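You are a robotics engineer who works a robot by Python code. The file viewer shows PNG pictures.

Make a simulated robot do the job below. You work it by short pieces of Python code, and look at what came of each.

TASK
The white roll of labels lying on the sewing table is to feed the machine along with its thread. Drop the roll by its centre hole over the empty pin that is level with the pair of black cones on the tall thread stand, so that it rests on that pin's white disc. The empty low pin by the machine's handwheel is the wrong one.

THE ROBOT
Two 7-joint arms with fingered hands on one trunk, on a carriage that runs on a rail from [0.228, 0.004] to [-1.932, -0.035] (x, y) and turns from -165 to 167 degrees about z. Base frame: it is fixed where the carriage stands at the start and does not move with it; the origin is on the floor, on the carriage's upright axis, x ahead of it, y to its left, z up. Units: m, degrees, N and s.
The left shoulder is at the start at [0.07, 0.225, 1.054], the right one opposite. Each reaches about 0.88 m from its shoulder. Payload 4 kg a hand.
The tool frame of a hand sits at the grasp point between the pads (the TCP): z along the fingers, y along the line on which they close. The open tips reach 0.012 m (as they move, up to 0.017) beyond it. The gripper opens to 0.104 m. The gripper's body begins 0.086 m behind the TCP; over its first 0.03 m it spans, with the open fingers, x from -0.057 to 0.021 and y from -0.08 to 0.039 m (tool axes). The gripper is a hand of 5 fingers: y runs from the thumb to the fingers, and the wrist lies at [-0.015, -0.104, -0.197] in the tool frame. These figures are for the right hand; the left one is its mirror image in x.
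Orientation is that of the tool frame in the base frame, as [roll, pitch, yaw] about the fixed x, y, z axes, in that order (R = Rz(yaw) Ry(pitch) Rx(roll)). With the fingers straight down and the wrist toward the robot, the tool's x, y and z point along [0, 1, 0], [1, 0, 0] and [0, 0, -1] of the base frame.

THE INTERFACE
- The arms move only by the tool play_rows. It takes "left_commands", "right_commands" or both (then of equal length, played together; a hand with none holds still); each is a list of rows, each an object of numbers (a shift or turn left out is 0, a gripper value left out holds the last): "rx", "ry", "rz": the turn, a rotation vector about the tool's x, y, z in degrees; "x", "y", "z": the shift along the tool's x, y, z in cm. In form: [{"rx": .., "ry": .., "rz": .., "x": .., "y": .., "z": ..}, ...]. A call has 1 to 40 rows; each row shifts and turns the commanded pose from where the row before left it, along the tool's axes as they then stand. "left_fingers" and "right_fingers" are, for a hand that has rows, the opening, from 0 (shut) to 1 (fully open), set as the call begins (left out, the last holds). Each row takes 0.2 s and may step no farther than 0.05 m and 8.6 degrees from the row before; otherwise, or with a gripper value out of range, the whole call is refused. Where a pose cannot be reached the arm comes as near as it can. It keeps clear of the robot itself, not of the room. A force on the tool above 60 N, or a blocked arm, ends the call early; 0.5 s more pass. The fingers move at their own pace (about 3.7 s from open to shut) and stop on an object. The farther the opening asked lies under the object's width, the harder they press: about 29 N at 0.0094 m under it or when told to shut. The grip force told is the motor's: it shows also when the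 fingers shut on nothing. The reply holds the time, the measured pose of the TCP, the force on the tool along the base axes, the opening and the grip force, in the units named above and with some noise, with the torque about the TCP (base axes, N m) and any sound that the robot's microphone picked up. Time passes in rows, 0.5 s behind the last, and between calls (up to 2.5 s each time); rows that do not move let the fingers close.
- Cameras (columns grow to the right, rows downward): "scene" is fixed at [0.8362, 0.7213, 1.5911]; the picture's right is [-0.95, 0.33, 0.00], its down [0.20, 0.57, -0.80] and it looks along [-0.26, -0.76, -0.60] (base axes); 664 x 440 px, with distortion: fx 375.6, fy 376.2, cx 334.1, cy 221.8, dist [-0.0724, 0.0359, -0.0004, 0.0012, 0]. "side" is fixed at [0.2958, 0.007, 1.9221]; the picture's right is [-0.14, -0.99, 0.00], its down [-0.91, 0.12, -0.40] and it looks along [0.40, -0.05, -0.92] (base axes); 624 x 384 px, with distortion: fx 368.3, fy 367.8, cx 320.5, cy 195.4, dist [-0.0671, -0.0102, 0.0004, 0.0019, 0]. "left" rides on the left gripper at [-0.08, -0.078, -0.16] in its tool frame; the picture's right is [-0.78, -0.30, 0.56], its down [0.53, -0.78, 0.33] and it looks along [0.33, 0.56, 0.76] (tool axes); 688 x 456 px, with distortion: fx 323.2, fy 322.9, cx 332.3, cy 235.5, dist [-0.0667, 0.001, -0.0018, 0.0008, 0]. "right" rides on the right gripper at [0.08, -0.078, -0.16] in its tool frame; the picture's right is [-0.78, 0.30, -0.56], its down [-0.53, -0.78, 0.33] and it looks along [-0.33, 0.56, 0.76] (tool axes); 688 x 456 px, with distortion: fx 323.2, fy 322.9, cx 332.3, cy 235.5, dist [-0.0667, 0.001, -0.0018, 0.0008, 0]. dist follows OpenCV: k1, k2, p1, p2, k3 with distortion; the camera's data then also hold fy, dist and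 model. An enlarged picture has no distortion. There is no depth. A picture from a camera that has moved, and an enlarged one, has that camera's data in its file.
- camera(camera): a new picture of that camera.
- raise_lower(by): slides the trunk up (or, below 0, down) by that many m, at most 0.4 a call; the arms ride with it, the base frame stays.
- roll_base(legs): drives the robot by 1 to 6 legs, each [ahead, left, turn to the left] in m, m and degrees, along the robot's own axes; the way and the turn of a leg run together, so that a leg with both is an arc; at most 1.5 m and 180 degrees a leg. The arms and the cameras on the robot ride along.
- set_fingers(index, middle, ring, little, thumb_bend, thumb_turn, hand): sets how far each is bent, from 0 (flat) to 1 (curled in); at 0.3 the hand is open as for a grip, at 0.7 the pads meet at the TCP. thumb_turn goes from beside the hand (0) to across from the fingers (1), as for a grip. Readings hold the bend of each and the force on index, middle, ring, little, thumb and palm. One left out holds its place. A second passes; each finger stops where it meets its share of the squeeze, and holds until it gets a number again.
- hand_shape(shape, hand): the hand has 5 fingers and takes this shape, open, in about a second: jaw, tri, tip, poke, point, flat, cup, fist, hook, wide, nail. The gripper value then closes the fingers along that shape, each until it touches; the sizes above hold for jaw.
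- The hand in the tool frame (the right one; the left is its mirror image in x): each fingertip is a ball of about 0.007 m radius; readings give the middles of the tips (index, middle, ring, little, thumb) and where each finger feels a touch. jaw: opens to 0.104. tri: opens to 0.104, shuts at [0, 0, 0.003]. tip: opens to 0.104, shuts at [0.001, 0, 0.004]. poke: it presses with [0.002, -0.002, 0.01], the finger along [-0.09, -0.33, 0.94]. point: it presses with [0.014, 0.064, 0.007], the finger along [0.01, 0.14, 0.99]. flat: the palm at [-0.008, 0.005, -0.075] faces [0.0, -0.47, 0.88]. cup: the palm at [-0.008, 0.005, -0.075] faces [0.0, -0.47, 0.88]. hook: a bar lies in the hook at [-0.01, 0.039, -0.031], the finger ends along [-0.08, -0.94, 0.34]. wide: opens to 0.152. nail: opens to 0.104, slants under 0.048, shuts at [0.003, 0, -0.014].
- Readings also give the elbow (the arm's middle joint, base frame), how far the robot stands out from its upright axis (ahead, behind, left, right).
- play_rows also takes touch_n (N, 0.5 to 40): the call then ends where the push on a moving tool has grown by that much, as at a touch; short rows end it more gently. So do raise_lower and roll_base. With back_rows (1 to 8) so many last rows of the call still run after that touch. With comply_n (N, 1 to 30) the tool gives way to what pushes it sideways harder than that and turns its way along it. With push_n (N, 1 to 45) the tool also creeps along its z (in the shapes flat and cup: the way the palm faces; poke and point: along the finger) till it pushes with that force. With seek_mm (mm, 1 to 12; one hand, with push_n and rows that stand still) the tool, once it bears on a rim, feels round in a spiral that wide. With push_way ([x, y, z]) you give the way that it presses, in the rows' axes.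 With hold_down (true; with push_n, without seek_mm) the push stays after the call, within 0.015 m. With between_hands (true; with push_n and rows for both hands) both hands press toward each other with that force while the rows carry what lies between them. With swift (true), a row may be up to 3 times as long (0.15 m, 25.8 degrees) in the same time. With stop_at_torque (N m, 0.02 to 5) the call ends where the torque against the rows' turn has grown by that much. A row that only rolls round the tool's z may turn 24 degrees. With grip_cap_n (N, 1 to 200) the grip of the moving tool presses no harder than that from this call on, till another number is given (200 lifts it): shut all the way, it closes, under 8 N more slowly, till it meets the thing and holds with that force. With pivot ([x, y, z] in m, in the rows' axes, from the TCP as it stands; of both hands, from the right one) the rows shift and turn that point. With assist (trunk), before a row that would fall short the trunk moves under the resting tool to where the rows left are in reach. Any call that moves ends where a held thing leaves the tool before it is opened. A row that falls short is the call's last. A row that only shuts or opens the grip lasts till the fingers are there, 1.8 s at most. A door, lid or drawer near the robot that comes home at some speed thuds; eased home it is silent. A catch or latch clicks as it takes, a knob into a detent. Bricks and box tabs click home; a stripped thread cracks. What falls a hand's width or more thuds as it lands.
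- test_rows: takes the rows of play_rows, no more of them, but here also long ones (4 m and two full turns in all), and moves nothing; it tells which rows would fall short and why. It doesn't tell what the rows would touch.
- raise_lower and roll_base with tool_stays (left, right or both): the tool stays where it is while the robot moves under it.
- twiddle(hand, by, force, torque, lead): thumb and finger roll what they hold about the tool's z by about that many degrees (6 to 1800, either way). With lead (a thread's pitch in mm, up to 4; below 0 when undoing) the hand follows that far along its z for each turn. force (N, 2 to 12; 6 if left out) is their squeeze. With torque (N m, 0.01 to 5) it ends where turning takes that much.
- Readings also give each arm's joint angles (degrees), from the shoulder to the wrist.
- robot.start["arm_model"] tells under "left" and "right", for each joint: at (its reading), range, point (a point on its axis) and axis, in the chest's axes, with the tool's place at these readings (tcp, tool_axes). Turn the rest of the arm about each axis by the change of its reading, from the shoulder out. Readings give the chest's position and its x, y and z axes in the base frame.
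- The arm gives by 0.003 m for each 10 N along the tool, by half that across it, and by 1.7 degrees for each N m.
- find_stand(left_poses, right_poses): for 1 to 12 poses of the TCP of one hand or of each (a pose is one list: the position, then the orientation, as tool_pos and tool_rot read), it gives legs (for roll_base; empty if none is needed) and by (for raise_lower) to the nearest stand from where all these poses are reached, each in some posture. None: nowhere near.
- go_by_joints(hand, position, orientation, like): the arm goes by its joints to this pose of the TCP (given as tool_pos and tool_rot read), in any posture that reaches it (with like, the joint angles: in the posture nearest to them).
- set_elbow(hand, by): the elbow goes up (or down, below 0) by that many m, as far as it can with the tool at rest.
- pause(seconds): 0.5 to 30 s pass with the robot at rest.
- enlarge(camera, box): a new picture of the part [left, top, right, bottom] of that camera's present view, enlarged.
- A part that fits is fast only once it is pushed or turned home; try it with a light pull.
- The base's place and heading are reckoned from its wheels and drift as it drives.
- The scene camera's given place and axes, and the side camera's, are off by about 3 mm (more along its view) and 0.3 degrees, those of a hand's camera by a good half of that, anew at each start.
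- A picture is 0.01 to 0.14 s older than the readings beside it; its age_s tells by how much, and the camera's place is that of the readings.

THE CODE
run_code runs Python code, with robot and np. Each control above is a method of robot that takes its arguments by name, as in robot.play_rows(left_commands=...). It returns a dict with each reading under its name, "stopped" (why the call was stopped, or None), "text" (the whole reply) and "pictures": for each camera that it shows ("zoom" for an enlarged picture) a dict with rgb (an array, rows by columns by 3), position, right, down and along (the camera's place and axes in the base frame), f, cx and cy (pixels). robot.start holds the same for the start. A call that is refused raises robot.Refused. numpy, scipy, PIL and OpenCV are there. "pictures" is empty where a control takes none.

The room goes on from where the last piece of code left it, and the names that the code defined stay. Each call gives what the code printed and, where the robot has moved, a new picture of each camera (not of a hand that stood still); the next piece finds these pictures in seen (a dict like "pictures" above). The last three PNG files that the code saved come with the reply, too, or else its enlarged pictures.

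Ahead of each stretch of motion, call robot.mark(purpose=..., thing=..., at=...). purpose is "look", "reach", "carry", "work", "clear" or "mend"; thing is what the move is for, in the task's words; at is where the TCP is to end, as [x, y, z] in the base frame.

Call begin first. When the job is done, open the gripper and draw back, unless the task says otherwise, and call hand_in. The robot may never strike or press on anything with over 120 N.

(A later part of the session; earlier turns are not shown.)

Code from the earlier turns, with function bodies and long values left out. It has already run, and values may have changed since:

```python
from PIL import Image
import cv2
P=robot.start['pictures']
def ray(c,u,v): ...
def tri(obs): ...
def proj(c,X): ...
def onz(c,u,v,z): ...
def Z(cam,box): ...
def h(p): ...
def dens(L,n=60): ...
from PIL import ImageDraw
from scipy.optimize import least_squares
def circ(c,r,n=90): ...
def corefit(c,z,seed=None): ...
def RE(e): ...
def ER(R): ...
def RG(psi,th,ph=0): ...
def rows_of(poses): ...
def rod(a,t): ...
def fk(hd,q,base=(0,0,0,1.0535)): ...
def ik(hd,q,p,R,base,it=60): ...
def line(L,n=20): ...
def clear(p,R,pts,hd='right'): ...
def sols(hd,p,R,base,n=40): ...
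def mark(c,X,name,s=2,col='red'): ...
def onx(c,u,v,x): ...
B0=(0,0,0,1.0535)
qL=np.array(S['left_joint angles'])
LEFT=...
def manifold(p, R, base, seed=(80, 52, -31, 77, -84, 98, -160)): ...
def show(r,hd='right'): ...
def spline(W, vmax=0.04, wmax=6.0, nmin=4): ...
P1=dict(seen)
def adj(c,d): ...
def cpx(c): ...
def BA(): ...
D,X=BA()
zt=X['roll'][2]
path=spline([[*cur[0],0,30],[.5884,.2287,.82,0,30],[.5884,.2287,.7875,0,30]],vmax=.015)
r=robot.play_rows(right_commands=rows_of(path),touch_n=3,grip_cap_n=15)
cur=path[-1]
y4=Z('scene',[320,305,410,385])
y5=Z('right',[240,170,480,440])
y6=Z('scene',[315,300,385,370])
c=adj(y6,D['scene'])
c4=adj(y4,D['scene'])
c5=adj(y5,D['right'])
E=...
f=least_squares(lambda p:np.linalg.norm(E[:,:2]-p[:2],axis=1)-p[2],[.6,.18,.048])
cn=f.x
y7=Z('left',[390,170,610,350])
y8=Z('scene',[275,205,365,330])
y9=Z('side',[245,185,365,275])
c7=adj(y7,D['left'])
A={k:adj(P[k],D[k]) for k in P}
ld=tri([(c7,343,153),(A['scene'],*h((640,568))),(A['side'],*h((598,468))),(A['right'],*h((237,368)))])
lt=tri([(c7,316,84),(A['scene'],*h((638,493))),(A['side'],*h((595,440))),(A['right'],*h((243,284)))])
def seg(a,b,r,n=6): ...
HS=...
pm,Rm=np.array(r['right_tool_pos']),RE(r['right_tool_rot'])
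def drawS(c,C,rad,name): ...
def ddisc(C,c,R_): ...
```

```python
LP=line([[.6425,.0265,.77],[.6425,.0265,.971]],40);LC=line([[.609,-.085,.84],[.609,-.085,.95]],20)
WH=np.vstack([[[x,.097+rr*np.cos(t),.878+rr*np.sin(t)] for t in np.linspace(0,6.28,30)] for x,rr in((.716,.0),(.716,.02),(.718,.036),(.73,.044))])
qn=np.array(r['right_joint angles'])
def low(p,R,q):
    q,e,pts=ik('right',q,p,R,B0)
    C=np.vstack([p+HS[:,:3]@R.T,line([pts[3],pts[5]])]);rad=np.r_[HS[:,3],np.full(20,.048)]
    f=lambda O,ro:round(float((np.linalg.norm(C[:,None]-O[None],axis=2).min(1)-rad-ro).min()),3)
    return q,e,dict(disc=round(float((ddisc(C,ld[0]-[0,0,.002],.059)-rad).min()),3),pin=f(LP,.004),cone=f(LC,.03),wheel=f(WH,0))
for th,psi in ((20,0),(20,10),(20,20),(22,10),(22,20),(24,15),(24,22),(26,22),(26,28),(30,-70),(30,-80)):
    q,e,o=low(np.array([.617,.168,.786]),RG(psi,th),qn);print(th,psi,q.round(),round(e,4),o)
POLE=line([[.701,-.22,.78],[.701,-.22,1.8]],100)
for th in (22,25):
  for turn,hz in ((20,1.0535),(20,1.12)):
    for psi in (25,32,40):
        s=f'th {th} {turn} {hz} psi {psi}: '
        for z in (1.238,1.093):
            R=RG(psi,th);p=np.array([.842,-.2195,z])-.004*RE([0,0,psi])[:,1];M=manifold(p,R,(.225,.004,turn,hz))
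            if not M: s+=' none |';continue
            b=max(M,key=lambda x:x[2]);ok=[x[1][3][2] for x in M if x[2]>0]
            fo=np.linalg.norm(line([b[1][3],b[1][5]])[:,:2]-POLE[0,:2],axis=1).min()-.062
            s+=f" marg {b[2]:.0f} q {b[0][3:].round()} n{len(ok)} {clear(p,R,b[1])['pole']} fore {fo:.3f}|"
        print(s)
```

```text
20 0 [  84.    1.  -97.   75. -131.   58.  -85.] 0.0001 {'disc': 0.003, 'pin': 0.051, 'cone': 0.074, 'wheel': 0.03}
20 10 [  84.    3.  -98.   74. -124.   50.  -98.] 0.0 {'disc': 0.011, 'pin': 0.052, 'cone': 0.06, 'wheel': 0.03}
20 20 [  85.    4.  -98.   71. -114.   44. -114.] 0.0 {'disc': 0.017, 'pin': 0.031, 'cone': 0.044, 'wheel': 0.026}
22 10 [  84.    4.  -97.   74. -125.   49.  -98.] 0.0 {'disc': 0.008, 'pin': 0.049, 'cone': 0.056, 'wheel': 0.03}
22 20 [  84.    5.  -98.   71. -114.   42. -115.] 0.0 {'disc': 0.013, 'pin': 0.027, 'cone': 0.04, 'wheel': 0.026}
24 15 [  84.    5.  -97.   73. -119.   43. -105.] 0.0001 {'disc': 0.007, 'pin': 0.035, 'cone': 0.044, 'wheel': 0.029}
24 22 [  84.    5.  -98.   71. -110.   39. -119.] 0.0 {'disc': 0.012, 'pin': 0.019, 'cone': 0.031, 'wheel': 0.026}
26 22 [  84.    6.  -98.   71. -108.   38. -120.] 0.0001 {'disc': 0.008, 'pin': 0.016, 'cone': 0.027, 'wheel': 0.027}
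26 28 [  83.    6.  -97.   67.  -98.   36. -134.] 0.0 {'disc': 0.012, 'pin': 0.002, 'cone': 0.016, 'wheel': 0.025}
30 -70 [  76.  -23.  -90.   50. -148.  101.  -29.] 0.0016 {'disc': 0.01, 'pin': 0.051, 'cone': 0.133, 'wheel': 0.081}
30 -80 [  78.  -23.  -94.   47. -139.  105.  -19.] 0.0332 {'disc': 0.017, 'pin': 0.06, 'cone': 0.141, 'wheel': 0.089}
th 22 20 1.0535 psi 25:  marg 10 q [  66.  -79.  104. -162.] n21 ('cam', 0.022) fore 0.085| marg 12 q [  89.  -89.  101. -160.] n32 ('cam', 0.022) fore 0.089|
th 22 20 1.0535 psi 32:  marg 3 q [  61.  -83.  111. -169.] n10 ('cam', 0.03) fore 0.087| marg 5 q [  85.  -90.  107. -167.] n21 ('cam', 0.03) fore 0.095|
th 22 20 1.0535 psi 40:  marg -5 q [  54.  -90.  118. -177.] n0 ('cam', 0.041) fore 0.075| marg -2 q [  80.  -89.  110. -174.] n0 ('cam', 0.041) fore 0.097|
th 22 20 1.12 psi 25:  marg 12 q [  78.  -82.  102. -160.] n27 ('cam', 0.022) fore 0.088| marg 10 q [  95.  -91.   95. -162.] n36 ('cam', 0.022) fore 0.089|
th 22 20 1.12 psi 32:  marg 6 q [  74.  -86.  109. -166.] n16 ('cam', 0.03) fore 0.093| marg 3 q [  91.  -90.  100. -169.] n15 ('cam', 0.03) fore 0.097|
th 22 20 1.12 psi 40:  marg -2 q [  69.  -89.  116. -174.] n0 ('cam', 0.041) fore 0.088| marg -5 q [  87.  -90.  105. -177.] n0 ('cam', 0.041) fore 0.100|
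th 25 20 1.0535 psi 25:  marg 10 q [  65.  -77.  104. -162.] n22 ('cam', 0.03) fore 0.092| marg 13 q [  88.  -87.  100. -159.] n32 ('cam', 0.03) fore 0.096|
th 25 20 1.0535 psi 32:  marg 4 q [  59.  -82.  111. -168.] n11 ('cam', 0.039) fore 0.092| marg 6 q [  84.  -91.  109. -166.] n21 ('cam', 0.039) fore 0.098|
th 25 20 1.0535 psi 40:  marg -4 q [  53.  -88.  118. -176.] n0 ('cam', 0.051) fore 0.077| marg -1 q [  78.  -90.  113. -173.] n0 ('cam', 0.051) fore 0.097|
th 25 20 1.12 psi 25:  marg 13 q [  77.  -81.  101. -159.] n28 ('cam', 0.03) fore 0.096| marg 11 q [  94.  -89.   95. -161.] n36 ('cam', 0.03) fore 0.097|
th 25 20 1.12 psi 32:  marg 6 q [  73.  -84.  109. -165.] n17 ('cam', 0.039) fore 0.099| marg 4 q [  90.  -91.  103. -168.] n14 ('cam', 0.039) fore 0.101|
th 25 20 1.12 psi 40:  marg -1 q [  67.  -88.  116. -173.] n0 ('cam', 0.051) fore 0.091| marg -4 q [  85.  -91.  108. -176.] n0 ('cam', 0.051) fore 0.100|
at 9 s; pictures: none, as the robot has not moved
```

```python
TH=24
cur=(np.array([.5884,.2287,.7994]),RG(0,30))
G=np.array([.6174,.1681,.7866])
path=spline([[*cur[0],0,30],[.590,.225,.821,2,29],[.603,.197,.83,10,26],[G[0],G[1],.816,18,TH]],vmax=.018,wmax=4);path[0]=cur
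q=qn
for p,R in path:
    q,e,o=low(p,R,q);C=p+HS[:,:3]@R.T
    print(p.round(3),o,(ddisc(C,np.array([cn[0],cn[1],zt]),.048)-HS[:,3]).min().round(3))
robot.mark(purpose='mend',thing='white roll of labels',at=[float(G[0]),float(G[1]),.816])
r=robot.play_rows(right_commands=rows_of(path));show(r);cur=path[-1]
y6=Z('scene',[300,275,390,365]);y5=Z('right',[240,170,480,440])
RC=np.vstack([circ([cn[0],cn[1],zt],.048),circ([cn[0],cn[1],zt],.0198,40)])
F=np.array(r['right_tool_pos'])+np.array(r['right_fingertips'])@RE(r['right_tool_rot']).T;print(F,np.linalg.norm(F[:,:2]-cn[:2],axis=1))
mark(adj(y6,D['scene']),RC,'a.png',1);mark(adj(y5,D['right']),RC,'b.png',1)
```

```text
[0.588 0.229 0.799] {'disc': 0.054, 'pin': 0.105, 'cone': 0.096, 'wheel': 0.075} -0.004
[0.588 0.229 0.804] {'disc': 0.055, 'pin': 0.105, 'cone': 0.097, 'wheel': 0.073} 0.001
[0.589 0.227 0.813] {'disc': 0.058, 'pin': 0.104, 'cone': 0.097, 'wheel': 0.069} 0.008
[0.59  0.224 0.822] {'disc': 0.059, 'pin': 0.102, 'cone': 0.095, 'wheel': 0.064} 0.016
[0.595 0.214 0.827] {'disc': 0.055, 'pin': 0.092, 'cone': 0.089, 'wheel': 0.054} 0.023
[0.602 0.2   0.83 ] {'disc': 0.05, 'pin': 0.074, 'cone': 0.079, 'wheel': 0.041} 0.025
[0.607 0.188 0.828] {'disc': 0.045, 'pin': 0.058, 'cone': 0.068, 'wheel': 0.031} 0.024
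[0.613 0.178 0.823] {'disc': 0.038, 'pin': 0.043, 'cone': 0.057, 'wheel': 0.023} 0.021
[0.616 0.171 0.818] {'disc': 0.033, 'pin': 0.034, 'cone': 0.049, 'wheel': 0.019} 0.019
[0.617 0.168 0.816] {'disc': 0.031, 'pin': 0.03, 'cone': 0.045, 'wheel': 0.018} 0.018
stopped: None t 11.1
  right_tool_pos [0.618, 0.1672, 0.8142]
  right_tool_rot [-180.0, -23.9, 108.1]
  right_ft_force [0.5, -0.7, 0.4]
  right_wrist_torque [-0.03, -0.01, 0.0]
  right_grip_width 0.1135
  right_gripper_force 0.1
  right_shape fingers
  right_bend [0.26, 0.25, 0.17, 0.19, 0.2, 0.97]
  right_finger forces [0.0, 0.1, 0.2, 0.0, 0.1, 0.1]
  right_fingertips [[0.007, 0.0636, 0.0], [-0.0109, 0.0681, 0.0032], [-0.0308, 0.0778, -0.008], [-0.0513, 0.0635, -0.0239], [-0.0003, -0.0641, -0.0004]]
  right_joint angles [84.8, 6.1, -93.7, 73.5, -114.1, 45.2, -113.1]
  right_elbow [0.4061, -0.2419, 1.0181]
  right joints allow a turn about the tool's z of [70.0, -30.0]
  trunk travel left (down, up) [-0.548, 0.392]
  robot x, y, heading [-0.0003, 0.0015, -0.1]
  stands out [0.71, 2.154, 0.447, 0.307]
  chest position [-0.0003, -0.0003, 1.0527]
  chest axes [[1.0, 0.0, -0.0001], [0.0, 1.0, -0.0001], [0.0001, 0.0001, 1.0]]
[[0.6765 0.193  0.817 ]
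 [0.6854 0.1801 0.8069]
 [0.7017 0.1615 0.809 ]
 [0.6959 0.1331 0.8153]
 [0.5572 0.1469 0.8144]] [0.0637 0.0688 0.0844 0.0861 0.0642]
at 11 s; pictures: scene, right, side, a.png, b.png
```

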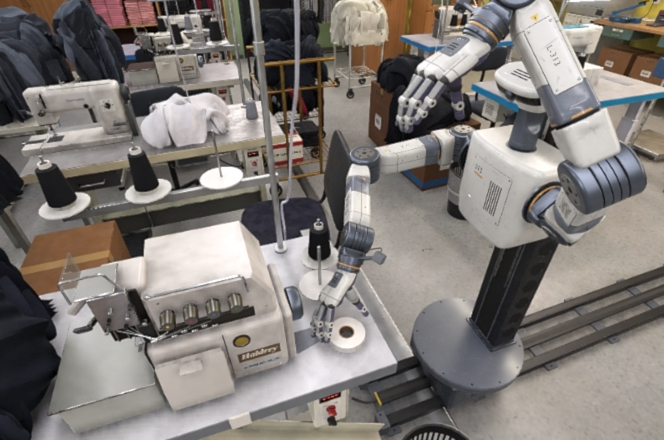

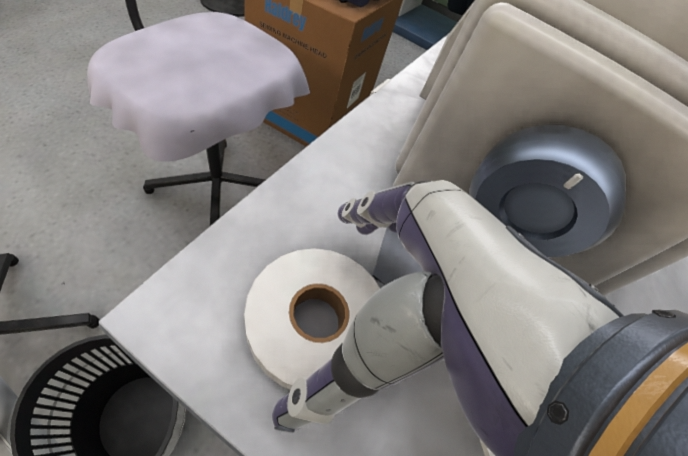

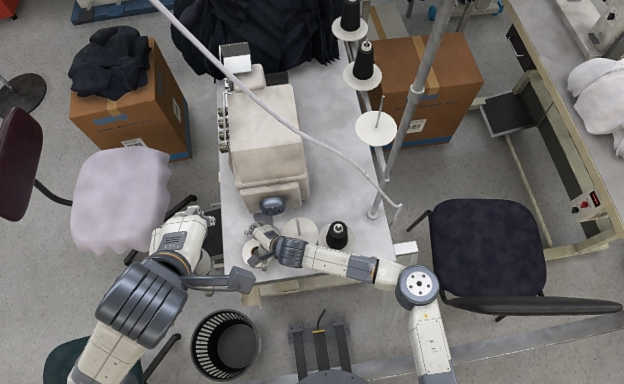

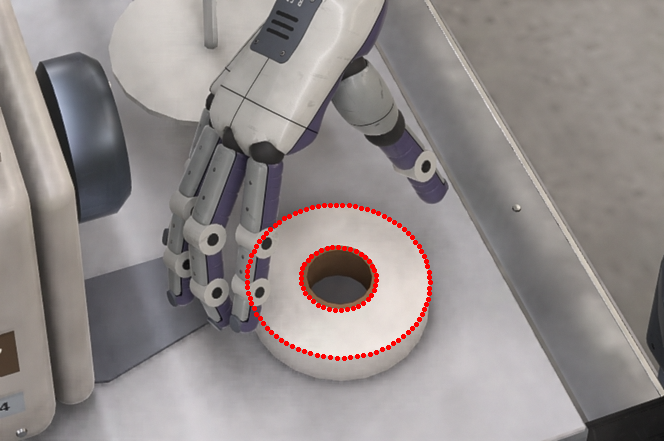

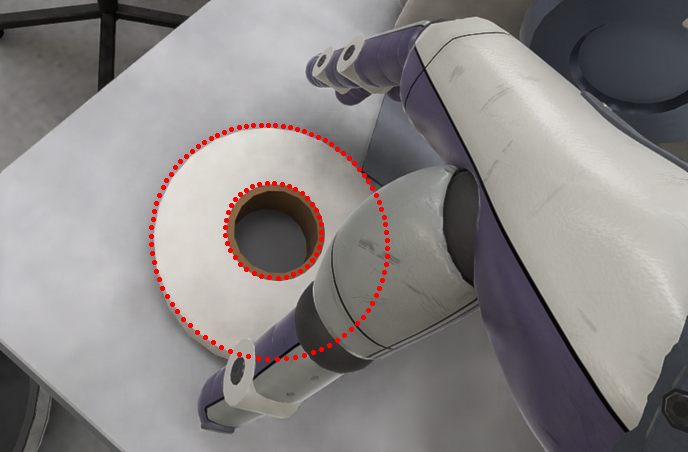

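```python
f=corefit(adj(y5,D['right']),zt);print(f,corefit(adj(y6,D['scene']),zt))
cur=(np.array(r['right_tool_pos']),RG(18,TH))
G=np.array([f[0],f[1]-.0003,.7866])
robot.mark(purpose='reach',thing='white roll of labels',at=G.tolist())
path=spline([[*cur[0],18,TH],[*G,18,TH]],vmax=.012);path[0]=cur
r=robot.play_rows(right_commands=rows_of(path),touch_n=3);show(r);cur=path[-1]
y6=Z('scene',[300,275,390,365]);y5=Z('right',[240,170,480,440])
```

```text
[0.6175 0.1679 0.0198] [0.617  0.1675 0.0197]
stopped: None t 12.8
  right_tool_pos [0.6169, 0.1667, 0.7876]
  right_tool_rot [-180.0, -23.9, 108.1]
  right_ft_force [0.3, -0.5, 0.4]
  right_wrist_torque [0.0, -0.01, -0.01]
  right_grip_width 0.1131
  right_gripper_force 0.1
  right_shape fingers
  right_bend [0.26, 0.25, 0.17, 0.18, 0.2, 0.97]
  right_finger forces [0.0, 0.0, 0.0, 0.1, 0.0, 0.0]
  right_fingertips [[0.007, 0.0636, 0.0], [-0.0109, 0.0681, 0.0032], [-0.0308, 0.0778, -0.008], [-0.0513, 0.0635, -0.0239], [-0.0003, -0.0641, -0.0004]]
  right_joint angles [82.4, 5.7, -95.0, 72.5, -116.5, 43.1, -112.3]
  right_elbow [0.409, -0.2417, 1.0064]
  right joints allow a turn about the tool's z of [70.0, -20.0]
  trunk travel left (down, up) [-0.548, 0.392]
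  robot x, y, heading [-0.0003, 0.0015, -0.1]
  stands out [0.709, 2.154, 0.447, 0.306]
  chest position [-0.0004, -0.0004, 1.0527]
  chest axes [[1.0, 0.0, 0.0], [0.0, 1.0, 0.0], [0.0, 0.0, 1.0]]
at 13 s; pictures: scene, right, side, 042_zoom.png, 043_zoom.png
```

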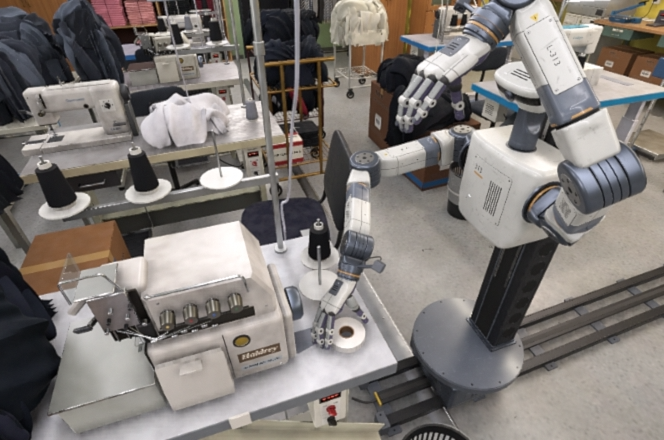

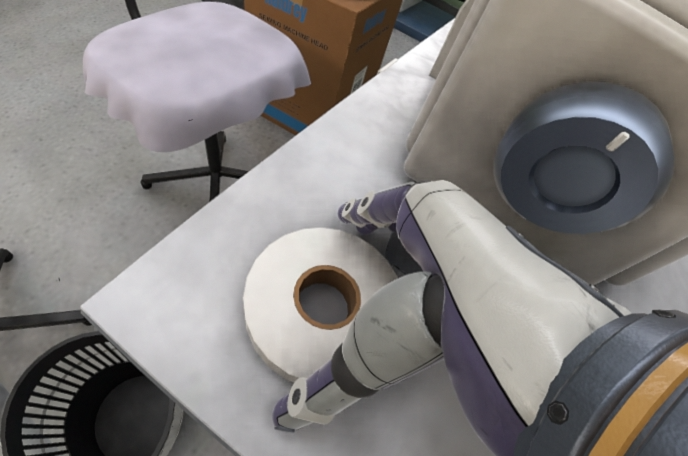

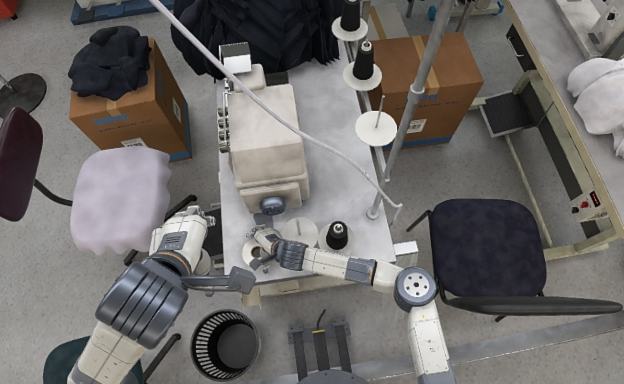

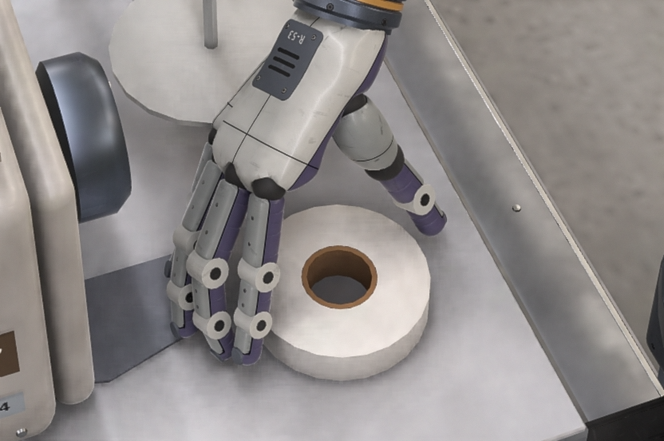

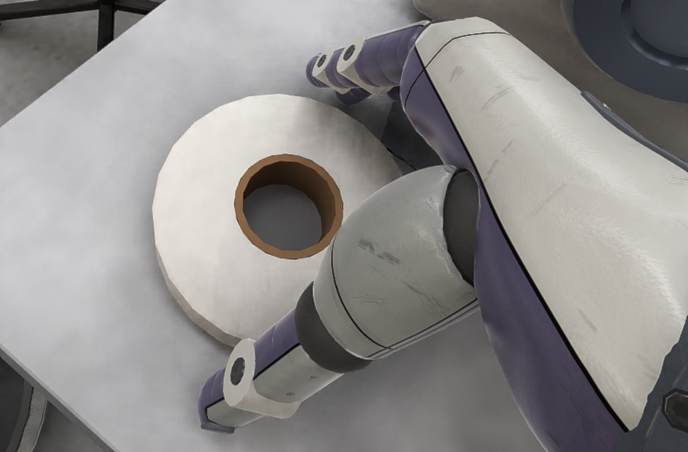

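```python
r=robot.set_fingers(hand='right',index=.48,middle=.48,thumb_bend=.48);show(r)
y6=Z('scene',[300,290,390,365]);y5=Z('right',[240,170,480,440])
```

```text
stopped: None t 14.1
  right_tool_pos [0.6176, 0.1665, 0.7886]
  right_tool_rot [179.6, -23.8, 108.3]
  right_ft_force [1.0, 0.2, 3.1]
  right_mean force [0.46, 0.02, 1.55]
  right_wrist_torque [0.08, -0.15, -0.03]
  right_grip_width 0.0898
  right_gripper_force 5.9
  right_shape fingers
  right_bend [0.36, 0.38, 0.17, 0.17, 0.38, 0.96]
  right_finger forces [0.6, 6.3, 0.1, 0.0, 3.7, 0.1]
  right_fingertips [[0.0069, 0.0506, 0.0051], [-0.0119, 0.0471, 0.0067], [-0.0308, 0.0778, -0.008], [-0.0513, 0.0656, -0.0246], [0.0033, -0.0537, 0.0021]]
  right_touch [[0.0047, 0.0439, -0.0018], [-0.0124, 0.0458, 0.0103], None, None, [0.0051, -0.0491, 0.0029]]
  right_joint angles [82.5, 5.8, -95.0, 72.7, -116.9, 43.0, -112.0]
  right_elbow [0.4095, -0.2378, 1.0053]
  trunk travel left (down, up) [-0.548, 0.392]
  robot x, y, heading [-0.0003, 0.0015, -0.1]
  stands out [0.71, 2.154, 0.447, 0.306]
  chest position [-0.0006, -0.0005, 1.0527]
  chest axes [[1.0, 0.0, 0.0002], [0.0, 1.0, 0.0001], [-0.0002, -0.0001, 1.0]]
at 14 s; pictures: scene, right, side, 046_zoom.png, 047_zoom.png
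```

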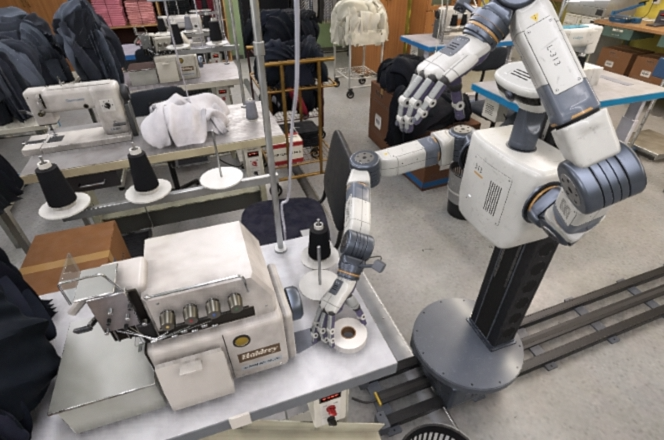

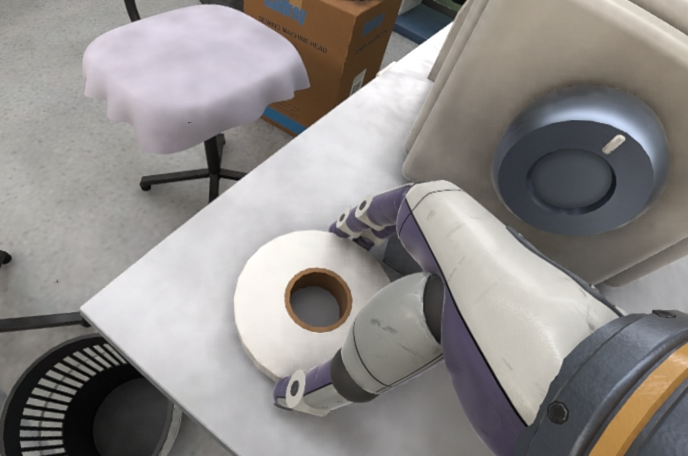

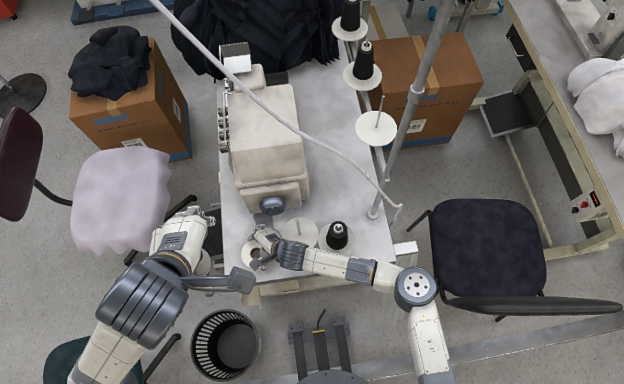

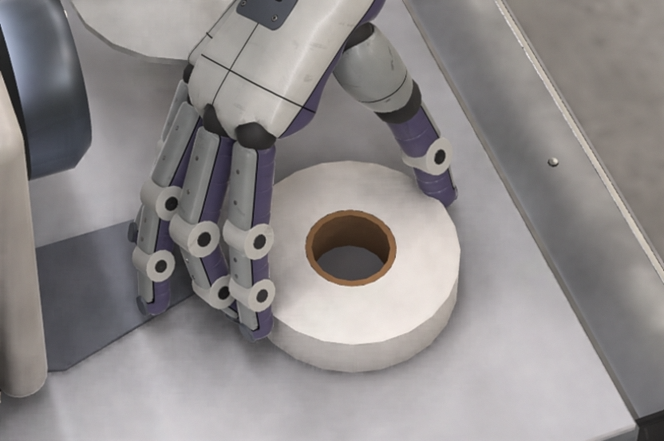

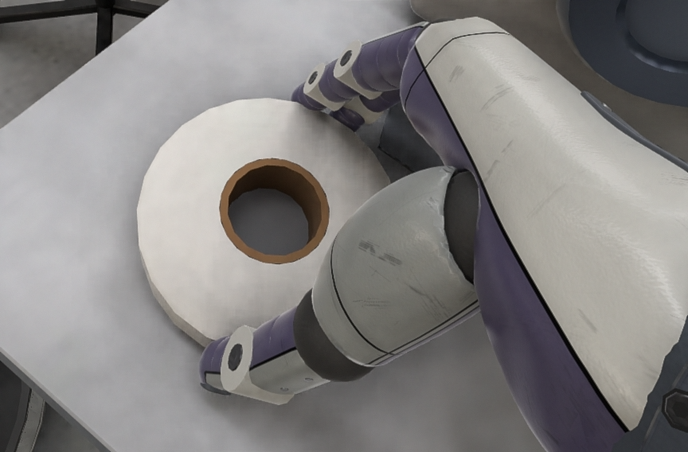

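```python
r=robot.pause(seconds=.5);show(r)
y5=Z('right',[220,170,460,440])
def inhand(c,r,rad=.0198):
    # centre of the core's top rim from its known size
    best=min((abs(corefit(c,z)[2]-rad),z) for z in np.arange(-.012,.02,.0005)+r['right_tool_pos'][2])
    f=corefit(c,best[1]);return np.array([f[0],f[1],best[1]])
f=corefit(adj(y5,D['right']),zt);print(f,RE([0,0,18]).T@(np.r_[f[:2],zt]-r['right_tool_pos']))
```

```text
stopped: None t 14.6
  right_tool_pos [0.6174, 0.1665, 0.7886]
  right_tool_rot [179.8, -23.9, 108.3]
  right_ft_force [1.2, 0.6, 3.0]
  right_mean force [1.12, -0.12, 2.67]
  right_wrist_torque [-0.02, -0.08, 0.01]
  right_grip_width 0.0882
  right_gripper_force 6.5
  right_shape fingers
  right_bend [0.38, 0.39, 0.17, 0.17, 0.36, 0.96]
  right_finger forces [2.6, 5.4, 0.0, 0.0, 4.9, 0.0]
  right_fingertips [[0.0063, 0.0482, 0.0049], [-0.0112, 0.0468, 0.0055], [-0.0308, 0.0778, -0.008], [-0.0515, 0.0646, -0.0254], [0.0033, -0.0547, 0.0029]]
  right_touch [[0.0047, 0.0436, -0.0017], [-0.0116, 0.0447, 0.0096], None, None, [0.0046, -0.0491, 0.0027]]
  right_joint angles [82.5, 5.8, -95.0, 72.6, -116.7, 43.1, -112.2]
  right_elbow [0.4095, -0.2378, 1.0053]
  trunk travel left (down, up) [-0.548, 0.392]
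  robot x, y, heading [-0.0003, 0.0015, -0.1]
  stands out [0.71, 2.154, 0.447, 0.306]
  chest position [-0.0006, -0.0004, 1.0528]
  chest axes [[1.0, 0.0, 0.0002], [0.0, 1.0, 0.0], [-0.0002, 0.0, 1.0]]
[0.6126 0.1714 0.0199] [-0.003   0.0062  0.0028]
at 15 s; pictures: scene, side, 050_zoom.png
```

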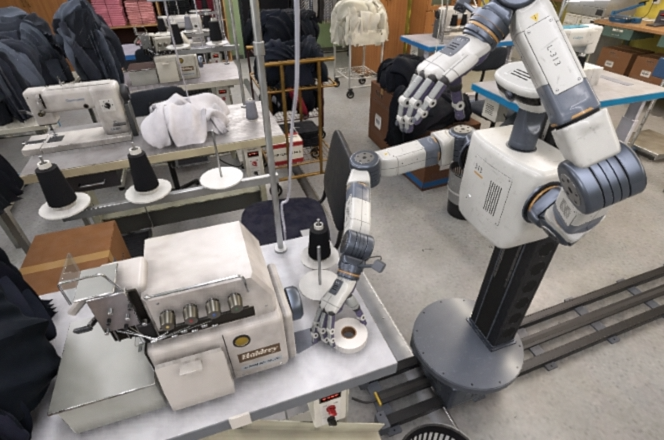

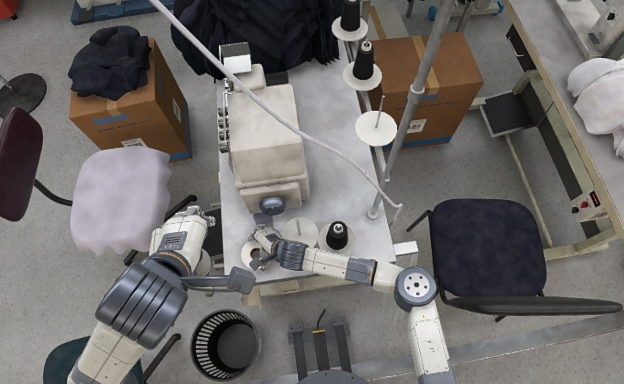

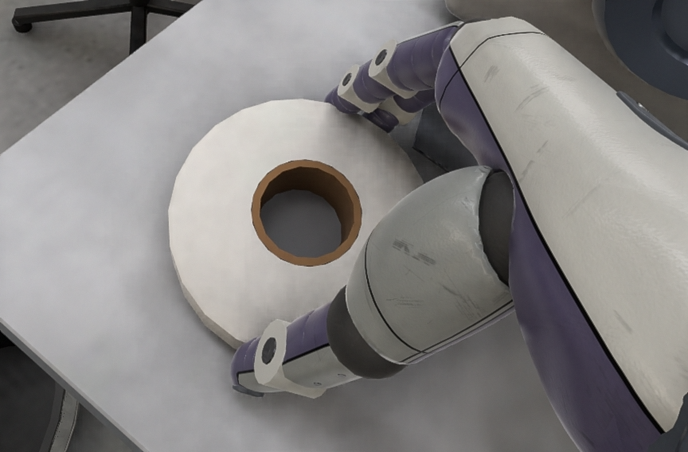

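```python
r_grip=r;yg=y5
robot.mark(purpose='carry',thing='white roll of labels',at=[.60,.175,.84])
path=spline([[*cur[0],18,TH],[cur[0][0],cur[0][1],.80,18,TH],[.60,.175,.84,16,TH]],vmax=.012);path[0]=cur
r=robot.play_rows(right_commands=rows_of(path));show(r);cur=path[-1]
y6=Z('scene',[305,275,405,360]);y5=Z('right',[220,170,460,440])
```

```text
stopped: None t 16.8
  right_tool_pos [0.5992, 0.1769, 0.8396]
  right_tool_rot [-179.9, -23.8, 106.2]
  right_ft_force [0.0, 0.1, -0.8]
  right_wrist_torque [-0.03, -0.02, 0.0]
  right_grip_width 0.0876
  right_gripper_force 5.5
  right_shape fingers
  right_bend [0.38, 0.39, 0.17, 0.17, 0.4, 0.96]
  right_finger forces [2.4, 3.6, 0.0, 0.0, 5.9, 0.0]
  right_fingertips [[0.0067, 0.0492, 0.0046], [-0.0127, 0.0474, 0.0057], [-0.0308, 0.0778, -0.008], [-0.0515, 0.0646, -0.0254], [0.0035, -0.0537, 0.0019]]
  right_touch [[0.0052, 0.0449, -0.0011], [-0.0093, 0.0437, 0.0065], None, None, [0.0048, -0.0478, 0.0009]]
  right_joint angles [87.3, 6.1, -93.1, 78.5, -117.1, 49.5, -105.3]
  right_elbow [0.4084, -0.241, 1.038]
  right joints allow a turn about the tool's z of [80.0, -30.0]
  trunk travel left (down, up) [-0.548, 0.392]
  robot x, y, heading [-0.0003, 0.0015, -0.1]
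  stands out [0.691, 2.154, 0.447, 0.304]
  chest position [-0.0003, -0.0003, 1.0527]
  chest axes [[1.0, 0.0, -0.0001], [0.0, 1.0, -0.0001], [0.0001, 0.0001, 1.0]]
at 17 s; pictures: scene, right, side, 053_zoom.png, 054_zoom.png
```

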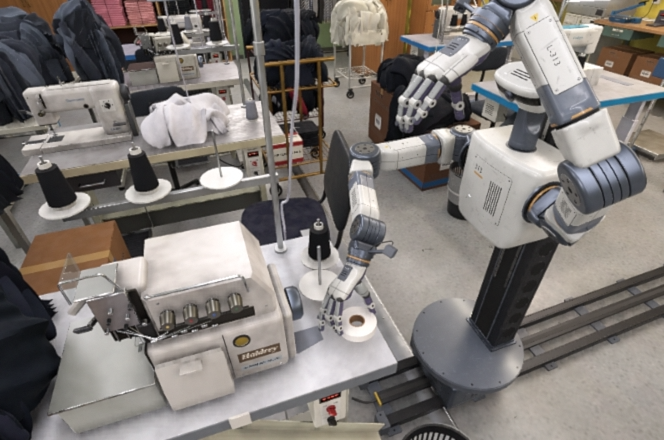

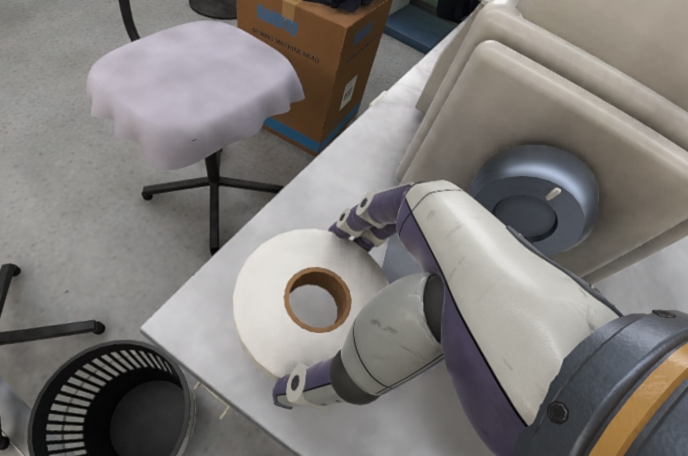

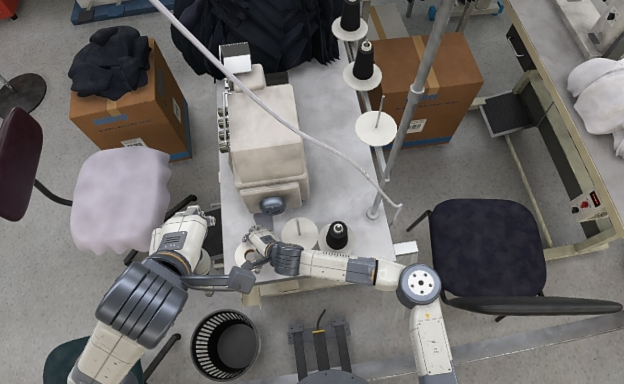

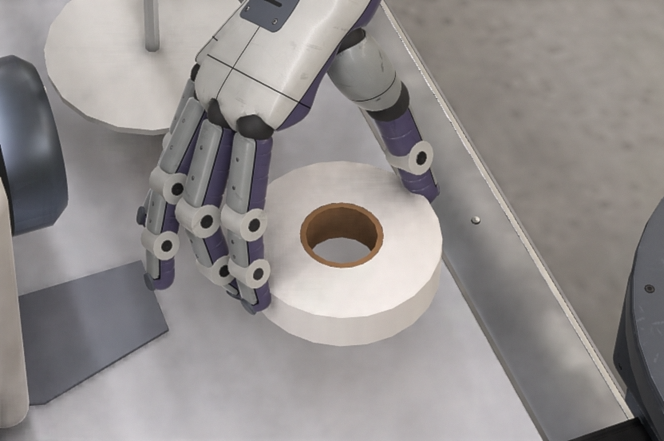

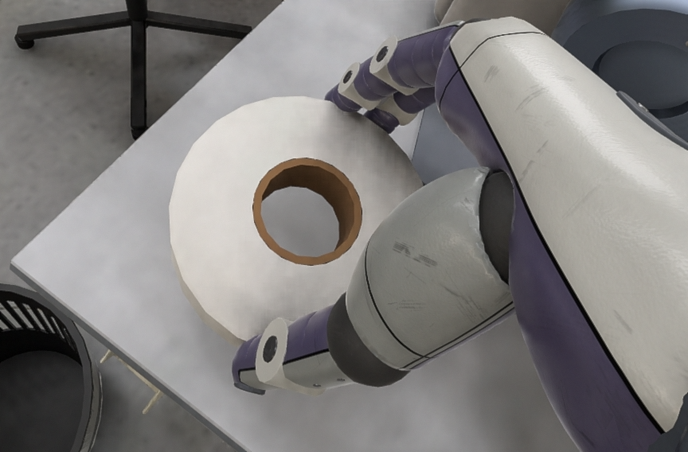

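```python
def coreedges(c,Xc):
    im=cv2.GaussianBlur(c['rgb'],(3,3),0).astype(float);s=proj(c,Xc)[0];rp=.0198*c['f']/((Xc-c['position'])@c['along'])
    yy,xx=np.mgrid[:im.shape[0],:im.shape[1]]
    m=((im[...,0]>1.38*im[...,2])&(im[...,0]>1.17*im[...,1])&(np.hypot(xx-s[0],yy-s[1])<1.7*rp)).astype(np.uint8)
    m=cv2.morphologyEx(m,cv2.MORPH_CLOSE,np.ones((3,3)))
    cs,hi=cv2.findContours(m,cv2.RETR_CCOMP,cv2.CHAIN_APPROX_NONE);o=sorted(cs,key=cv2.contourArea)[::-1]
    return o[0][:,0].astype(float)[::3],(o[1][:,0].astype(float)[::3] if len(o)>1 else None)
def rays(c,U):
    d=np.array(c['along'])+((U[:,0]-c['cx'])/c['f'])[:,None]*c['right']+((U[:,1]-c['cy'])/c['f'])[:,None]*c['down'];return d
def fitroll(cs,X0,inner=True):
    Ed=[coreedges(c,X0) for c in cs]
    def rad(c,U,Cc,n):
        d=rays(c,U);t=((Cc-c['position'])@n)/(d@n);return np.linalg.norm(c['position']+d*t[:,None]-Cc,axis=1)
    def res(x):
        n=np.r_[x[3:5],1];n/=np.linalg.norm(n);o=[]
        for c,(a,b) in zip(cs,Ed):
            o.append(rad(c,a,x[:3],n)-.0195)
            if inner and b is not None:o.append(np.maximum(rad(c,b,x[:3],n),rad(c,b,x[:3]-.021*n,n))-.017)
        return np.concatenate(o)
    f=least_squares(res,np.r_[X0,0,0],loss='soft_l1',f_scale=.0003,x_scale=[.001]*3+[.03]*2);n=np.r_[f.x[3:],1]
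    return f.x[:3],n/np.linalg.norm(n),np.median(abs(f.fun))
def rel(r,Cc,n):
    R=RE(r['right_tool_rot']);a=R.T@(Cc-r['right_tool_pos']);b=R.T@n
    return a,b,'theta',np.degrees(np.arctan2(b[0],-b[2])).round(1),'phi',np.degrees(np.arcsin(b[1])).round(1)
o=fitroll([adj(yg,D['right'])],np.array([.6126,.1714,zt]));print('on table',o,rel(r_grip,*o[:2]))
X0=np.array(r['right_tool_pos'])+[-.005,.005,.003]
for cs_ in ([adj(y5,D['right'])],[adj(y6,D['scene'])],[adj(y5,D['right']),adj(y6,D['scene'])]):
    o=fitroll(cs_,X0);print(o,rel(r,*o[:2]))
```

```text
on table (array([0.6119, 0.1712, 0.7932]), array([0.004 , 0.0018, 1.    ]), np.float64(9.243072286914747e-05)) (array([ 0.0075, -0.0037, -0.0017]), array([ 0.4056,  0.0076, -0.914 ]), 'theta', np.float64(23.9), 'phi', np.float64(0.4))
(array([0.5962, 0.1805, 0.8428]), array([-0.002 , -0.0525,  0.9986]), np.float64(0.00011052559511807308)) (array([ 0.0053, -0.0019, -0.0011]), array([ 0.3574, -0.0182, -0.9338]), 'theta', np.float64(20.9), 'phi', np.float64(-1.0))
(array([0.5949, 0.179 , 0.8411]), array([ 0.0153, -0.0462,  0.9988]), np.float64(0.00015024848868633658)) (array([ 0.0036, -0.0036, -0.    ]), array([ 0.3586,  0.0001, -0.9335]), 'theta', np.float64(21.0), 'phi', np.float64(0.0))
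(array([0.5958, 0.1806, 0.8435]), array([ 0.0047, -0.0479,  0.9988]), np.float64(0.0001603212034600645)) (array([ 0.0057, -0.0022, -0.0017]), array([ 0.3598, -0.0105, -0.933 ]), 'theta', np.float64(21.1), 'phi', np.float64(-0.6))
at 17 s; pictures: none, as the robot has not moved
```

```python
Ct,nt=rel(r,*o[:2])[:2]
BF=(.225,.004,20,1.053)
def tob(p,psi,b=BF): return [*(RE([0,0,-b[2]])@(np.array(p)-[b[0],b[1],0])),psi-b[2],TH]
cur=(np.array(r['right_tool_pos']),RG(16,TH))
way=tob([.82,-.33,1.25],21);print(way)
path=spline([[*cur[0],16,TH],[.56,.175,.94,10,TH],[.51,.10,1.05,3,TH],[.47,-.06,1.14,0,TH],[.455,-.25,1.2,0,TH],way],vmax=.034);path[0]=cur
q=np.array(r['right_joint angles']);print(len(path))
for p,R in path:
    q,e,oo=low(p,R,q);pts=fk('right',q,B0)[2]
    A_=np.vstack([line([pts[3],pts[5],p]),line([pts[5],p+R@[.087,-.089,-.175]])])
    print(p.round(3),q.round(),round(e,3),min(oo.values()),clear(p,R,pts),'left',np.linalg.norm(A_[:,None]-LEFT[None],axis=2).min().round(3))
for psi in (24,27,30):
    ex=[tob([.846,-.227,1.245],psi),tob([.846,-.227,1.17],psi),tob([.846,-.227,1.093],psi),tob([.87,-.30,1.17],psi-5),tob([.87,-.38,1.22],psi-8)]
    print(psi,robot.test_rows(right_commands=rows_of(path+[(np.array(v[:3]),RG(*v[3:])) for v in ex]))['text'])
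for s in np.linspace(0,1,6):
    b=(BF[0]*s,BF[1]*s,BF[2]*s,1.053)
    a,B_,pts,_=fk('left',qL,b);a2,B2,pts2,_=fk('right',q,b)
    print(round(s,1),a.round(2),clear(a,B_,pts,'left'),a2.round(2),clear(a2,B2,pts2))
```

```text
[np.float64(0.44488238149684206), np.float64(-0.5173593206212662), np.float64(1.2499999999999998), 1, 24]
31
[0.599 0.177 0.84 ] [  87.    6.  -93.   78. -117.   49. -105.] 0.0 0.033 {'pole': ('fore', 0.195), 'cab': ('fore', 0.167)} left 0.303
[0.597 0.177 0.847] [  88.    6.  -93.   79. -117.   50. -104.] 0.0 0.035 {'pole': ('fore', 0.196), 'cab': ('fore', 0.167)} left 0.296
[0.59  0.177 0.864] [  90.    7.  -92.   81. -117.   53. -102.] 0.0 0.043 {'pole': ('fore', 0.199), 'cab': ('fore', 0.168)} left 0.279
[0.58  0.176 0.891] [  92.    7.  -91.   84. -117.   56.  -98.] 0.0 0.054 {'pole': ('fore', 0.204), 'cab': ('fore', 0.17)} left 0.253
[0.568 0.176 0.922] [  95.    7.  -89.   87. -116.   60.  -95.] 0.0 0.069 {'pole': ('fore', 0.209), 'cab': ('fore', 0.175)} left 0.225
[0.555 0.174 0.951] [  98.    8.  -88.   90. -114.   64.  -92.] 0.0 0.078 {'pole': ('fore', 0.215), 'cab': ('fore', 0.18)} left 0.2
[0.543 0.162 0.979] [ 101.    9.  -86.   93. -113.   68.  -89.] 0.0 0.08 {'pole': ('fore', 0.22), 'cab': ('fore', 0.185)} left 0.169
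[0.53  0.143 1.006] [ 104.   12.  -84.   97. -110.   71.  -87.] 0.0 0.077 {'pole': ('fore', 0.226), 'cab': ('fore', 0.192)} left 0.142
[0.519 0.12  1.031] [ 106.   15.  -82.  100. -108.   74.  -86.] 0.0 0.082 {'pole': ('fore', 0.234), 'cab': ('fore', 0.2)} left 0.123
[0.509 0.097 1.052] [ 108.   18.  -80.  103. -105.   77.  -86.] 0.0 0.09 {'pole': ('fore', 0.241), 'cab': ('hand', 0.19)} left 0.113
[0.5   0.073 1.072] [ 110.   22.  -78.  106. -103.   79.  -86.] 0.0 0.103 {'pole': ('fing', 0.246), 'cab': ('hand', 0.174)} left 0.116
[0.492 0.046 1.089] [ 112.   26.  -76.  108. -100.   81.  -87.] 0.0 0.121 {'pole': ('fing', 0.225), 'cab': ('hand', 0.157)} left 0.129
[0.484 0.016 1.105] [113.  30. -75. 110. -97.  82. -89.] 0.0 0.133 {'pole': ('fing', 0.205), 'cab': ('fing', 0.142)} left 0.152
[ 0.477 -0.014  1.12 ] [114.  35. -73. 112. -94.  84. -91.] 0.0 0.139 {'pole': ('fing', 0.185), 'cab': ('fing', 0.122)} left 0.179
[ 0.472 -0.045  1.134] [115.  39. -71. 112. -91.  85. -94.] 0.0 0.149 {'pole': ('fing', 0.167), 'cab': ('fing', 0.109)} left 0.209
[ 0.468 -0.075  1.146] [115.  44. -69. 112. -88.  86. -98.] 0.0 0.163 {'pole': ('fing', 0.153), 'cab': ('fing', 0.103)} left 0.225
[ 0.465 -0.106  1.158] [ 116.   48.  -68.  112.  -85.   88. -102.] 0.0 0.178 {'pole': ('fing', 0.142), 'cab': ('fing', 0.1)} left 0.24
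[ 0.462 -0.138  1.169] [ 116.   52.  -66.  111.  -83.   89. -107.] 0.0 0.195 {'pole': ('fing', 0.135), 'cab': ('fing', 0.105)} left 0.259
[ 0.46  -0.17   1.179] [ 117.   55.  -65.  109.  -81.   91. -111.] 0.0 0.215 {'pole': ('fing', 0.131), 'cab': ('fing', 0.118)} left 0.281
[ 0.458 -0.203  1.188] [ 117.   59.  -64.  107.  -79.   93. -116.] 0.0 0.237 {'pole': ('fing', 0.133), 'cab': ('fing', 0.137)} left 0.306
[ 0.456 -0.235  1.196] [ 117.   62.  -63.  104.  -77.   94. -121.] 0.0 0.261 {'pole': ('fing', 0.141), 'cab': ('fing', 0.158)} left 0.333
[ 0.454 -0.267  1.204] [ 118.   64.  -62.  101.  -76.   96. -126.] 0.0 0.284 {'pole': ('fing', 0.154), 'cab': ('fing', 0.18)} left 0.361
[ 0.452 -0.3    1.212] [ 118.   66.  -62.   98.  -76.   98. -131.] 0.0 0.309 {'pole': ('fing', 0.172), 'cab': ('fing', 0.203)} left 0.391
[ 0.451 -0.332  1.219] [ 119.   68.  -61.   93.  -76.  101. -136.] 0.0 0.335 {'pole': ('fing', 0.191), 'cab': ('fing', 0.228)} left 0.421
[ 0.449 -0.365  1.225] [ 120.   69.  -61.   89.  -76.  103. -142.] 0.0 0.362 {'pole': ('fing', 0.211), 'cab': ('fing', 0.254)} left 0.452
[ 0.448 -0.398  1.232] [ 120.   69.  -61.   83.  -77.  105. -147.] 0.0 0.389 {'pole': ('fing', 0.233), 'cab': ('fing', 0.281)} left 0.483
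[ 0.447 -0.431  1.238] [ 122.   69.  -61.   77.  -78.  108. -153.] 0.0 0.417 {'pole': ('fing', 0.256), 'cab': ('fing', 0.309)} left 0.515
[ 0.446 -0.464  1.243] [ 123.   68.  -61.   70.  -80.  110. -159.] 0.0 0.445 {'pole': ('fing', 0.282), 'cab': ('fing', 0.338)} left 0.547
[ 0.445 -0.492  1.247] [ 125.   67.  -61.   63.  -83.  113. -165.] 0.0 0.47 {'pole': ('fing', 0.304), 'cab': ('fing', 0.362)} left 0.575
[ 0.445 -0.51   1.249] [ 127.   66.  -61.   58.  -85.  114. -169.] 0.0 0.485 {'pole': ('fing', 0.319), 'cab': ('fing', 0.378)} left 0.593
[ 0.445 -0.517  1.25 ] [ 127.   66.  -61.   56.  -85.  114. -171.] 0.0 0.491 {'pole': ('fing', 0.325), 'cab': ('fing', 0.384)} left 0.6
24 right hand would fall short: row 35 (row 35: joint 7 at its end (1 is at the shoulder); short by 0.057 m and 1.0 degrees; another posture of the arm reaches the last pose; with assist the robot looks for a place from which the rows are in reach)
right fingertips at the last pose, as now bent (base frame): [[0.524, -0.579, 1.219], [0.52, -0.595, 1.21], [0.55, -0.62, 1.215], [0.535, -0.645, 1.222], [0.421, -0.576, 1.219]]
27 right hand would fall short: row 35 (row 35: joint 7 at its end (1 is at the shoulder); short by 0.082 m and 2.0 degrees; another posture of the arm reaches the last pose; with assist the robot looks for a place from which the rows are in reach)
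right fingertips at the last pose, as now bent (base frame): [[0.523, -0.576, 1.219], [0.521, -0.593, 1.21], [0.552, -0.616, 1.215], [0.538, -0.641, 1.222], [0.42, -0.579, 1.219]]
30 right hand would fall short: row 34, 35 (row 34: joint 7 at its end (1 is at the shoulder); short by 0.017 m and 1.0 degrees; another posture of the arm reaches the last pose; with assist the robot looks for a place from which the rows are in reach)
right fingertips at the last pose, as now bent (base frame): [[0.523, -0.574, 1.22], [0.521, -0.59, 1.21], [0.553, -0.611, 1.216], [0.541, -0.638, 1.222], [0.42, -0.582, 1.22]]
0.0 [0.47 0.17 1.34] {'pole': ('fing', 0.395), 'cab': ('hand', 0.179)} [ 0.44 -0.52  1.25] {'pole': ('fing', 0.325), 'cab': ('fing', 0.384)}
0.2 [0.5  0.2  1.34] {'pole': ('cam', 0.393), 'cab': ('hand', 0.177)} [ 0.52 -0.48  1.25] {'pole': ('fing', 0.253), 'cab': ('fing', 0.326)}
0.4 [0.53 0.24 1.34] {'pole': ('cam', 0.393), 'cab': ('hand', 0.183)} [ 0.6  -0.45  1.25] {'pole': ('fing', 0.192), 'cab': ('fing', 0.281)}
0.6 [0.56 0.27 1.34] {'pole': ('cam', 0.397), 'cab': ('cam', 0.16)} [ 0.68 -0.41  1.25] {'pole': ('fing', 0.15), 'cab': ('fing', 0.252)}
0.8 [0.58 0.3  1.34] {'pole': ('cam', 0.405), 'cab': ('cam', 0.141)} [ 0.75 -0.37  1.25] {'pole': ('cam', 0.131), 'cab': ('upper', 0.223)}
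1.0 [0.61 0.32 1.34] {'pole': ('cam', 0.417), 'cab': ('cam', 0.129)} [ 0.82 -0.33  1.25] {'pole': ('cam', 0.096), 'cab': ('upper', 0.157)}
at 17 s; pictures: scene, side
```

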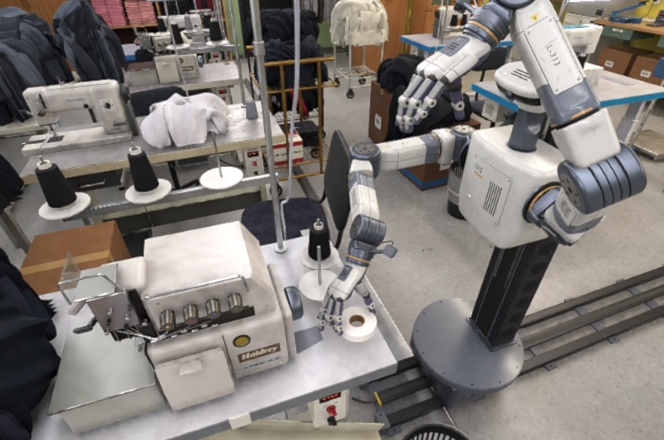

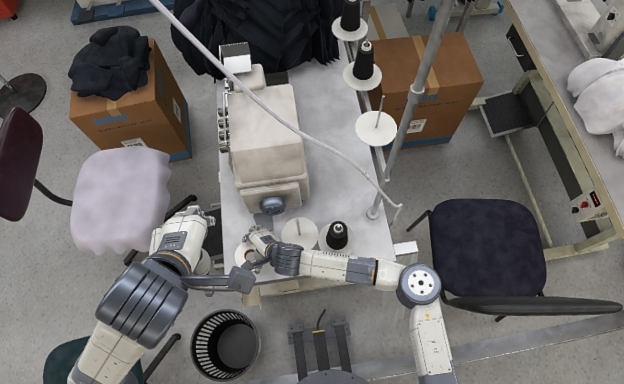

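```python
way=tob([.82,-.33,1.25],16)
path=spline([[*cur[0],16,TH],[.56,.175,.94,10,TH],[.51,.10,1.05,3,TH],[.47,-.06,1.14,0,TH],[.455,-.25,1.2,-2,TH],way],vmax=.034);path[0]=cur
robot.mark(purpose='carry',thing='white roll of labels',at=[float(v) for v in way[:3]])
r=robot.play_rows(right_commands=rows_of(path));show(r);cur=path[-1]
y5=Z('right',[220,170,460,440])
o=fitroll([adj(y5,D['right'])],np.array(r['right_tool_pos'])+RE(r['right_tool_rot'])@Ct);print(o,rel(r,*o[:2]))
```

```text
stopped: None t 23.1
  right_tool_pos [0.4459, -0.5196, 1.2508]
  right_tool_rot [179.9, -24.2, 86.0]
  right_ft_force [-0.1, 0.1, 0.8]
  right_wrist_torque [0.02, 0.0, -0.01]
  right_grip_width 0.0876
  right_gripper_force 5.4
  right_shape fingers
  right_bend [0.38, 0.39, 0.17, 0.17, 0.4, 0.96]
  right_finger forces [2.3, 3.6, 0.0, 0.0, 5.8, 0.0]
  right_fingertips [[0.0067, 0.0492, 0.0046], [-0.0127, 0.0474, 0.0057], [-0.0308, 0.0778, -0.008], [-0.0515, 0.0646, -0.0254], [0.0035, -0.0537, 0.0019]]
  right_touch [[0.0047, 0.0438, -0.0003], [-0.0092, 0.0427, 0.0066], None, None, [0.0048, -0.0483, 0.0011]]
  right_joint angles [126.0, 66.8, -59.5, 59.3, -88.1, 113.5, -165.9]
  right_elbow [0.1858, -0.5306, 1.1503]
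  right joints allow a turn about the tool's z of [80.0, 0.0]
  trunk travel left (down, up) [-0.548, 0.392]
  robot x, y, heading [-0.0003, 0.0015, -0.1]
  stands out [0.544, 2.154, 0.447, 0.656]
  chest position [-0.0004, -0.0006, 1.0527]
  chest axes [[1.0, 0.0, 0.0], [0.0, 1.0, 0.0002], [0.0, -0.0002, 1.0]]
(array([ 0.4429, -0.5142,  1.2532]), array([-0.0118, -0.0708,  0.9974]), np.float64(0.00010853080202614593)) (array([ 0.0058, -0.0034, -0.0001]), array([ 0.3437, -0.0052, -0.9391]), 'theta', np.float64(20.1), 'phi', np.float64(-0.3))
at 23 s; pictures: scene, right, side, 061_zoom.png
```

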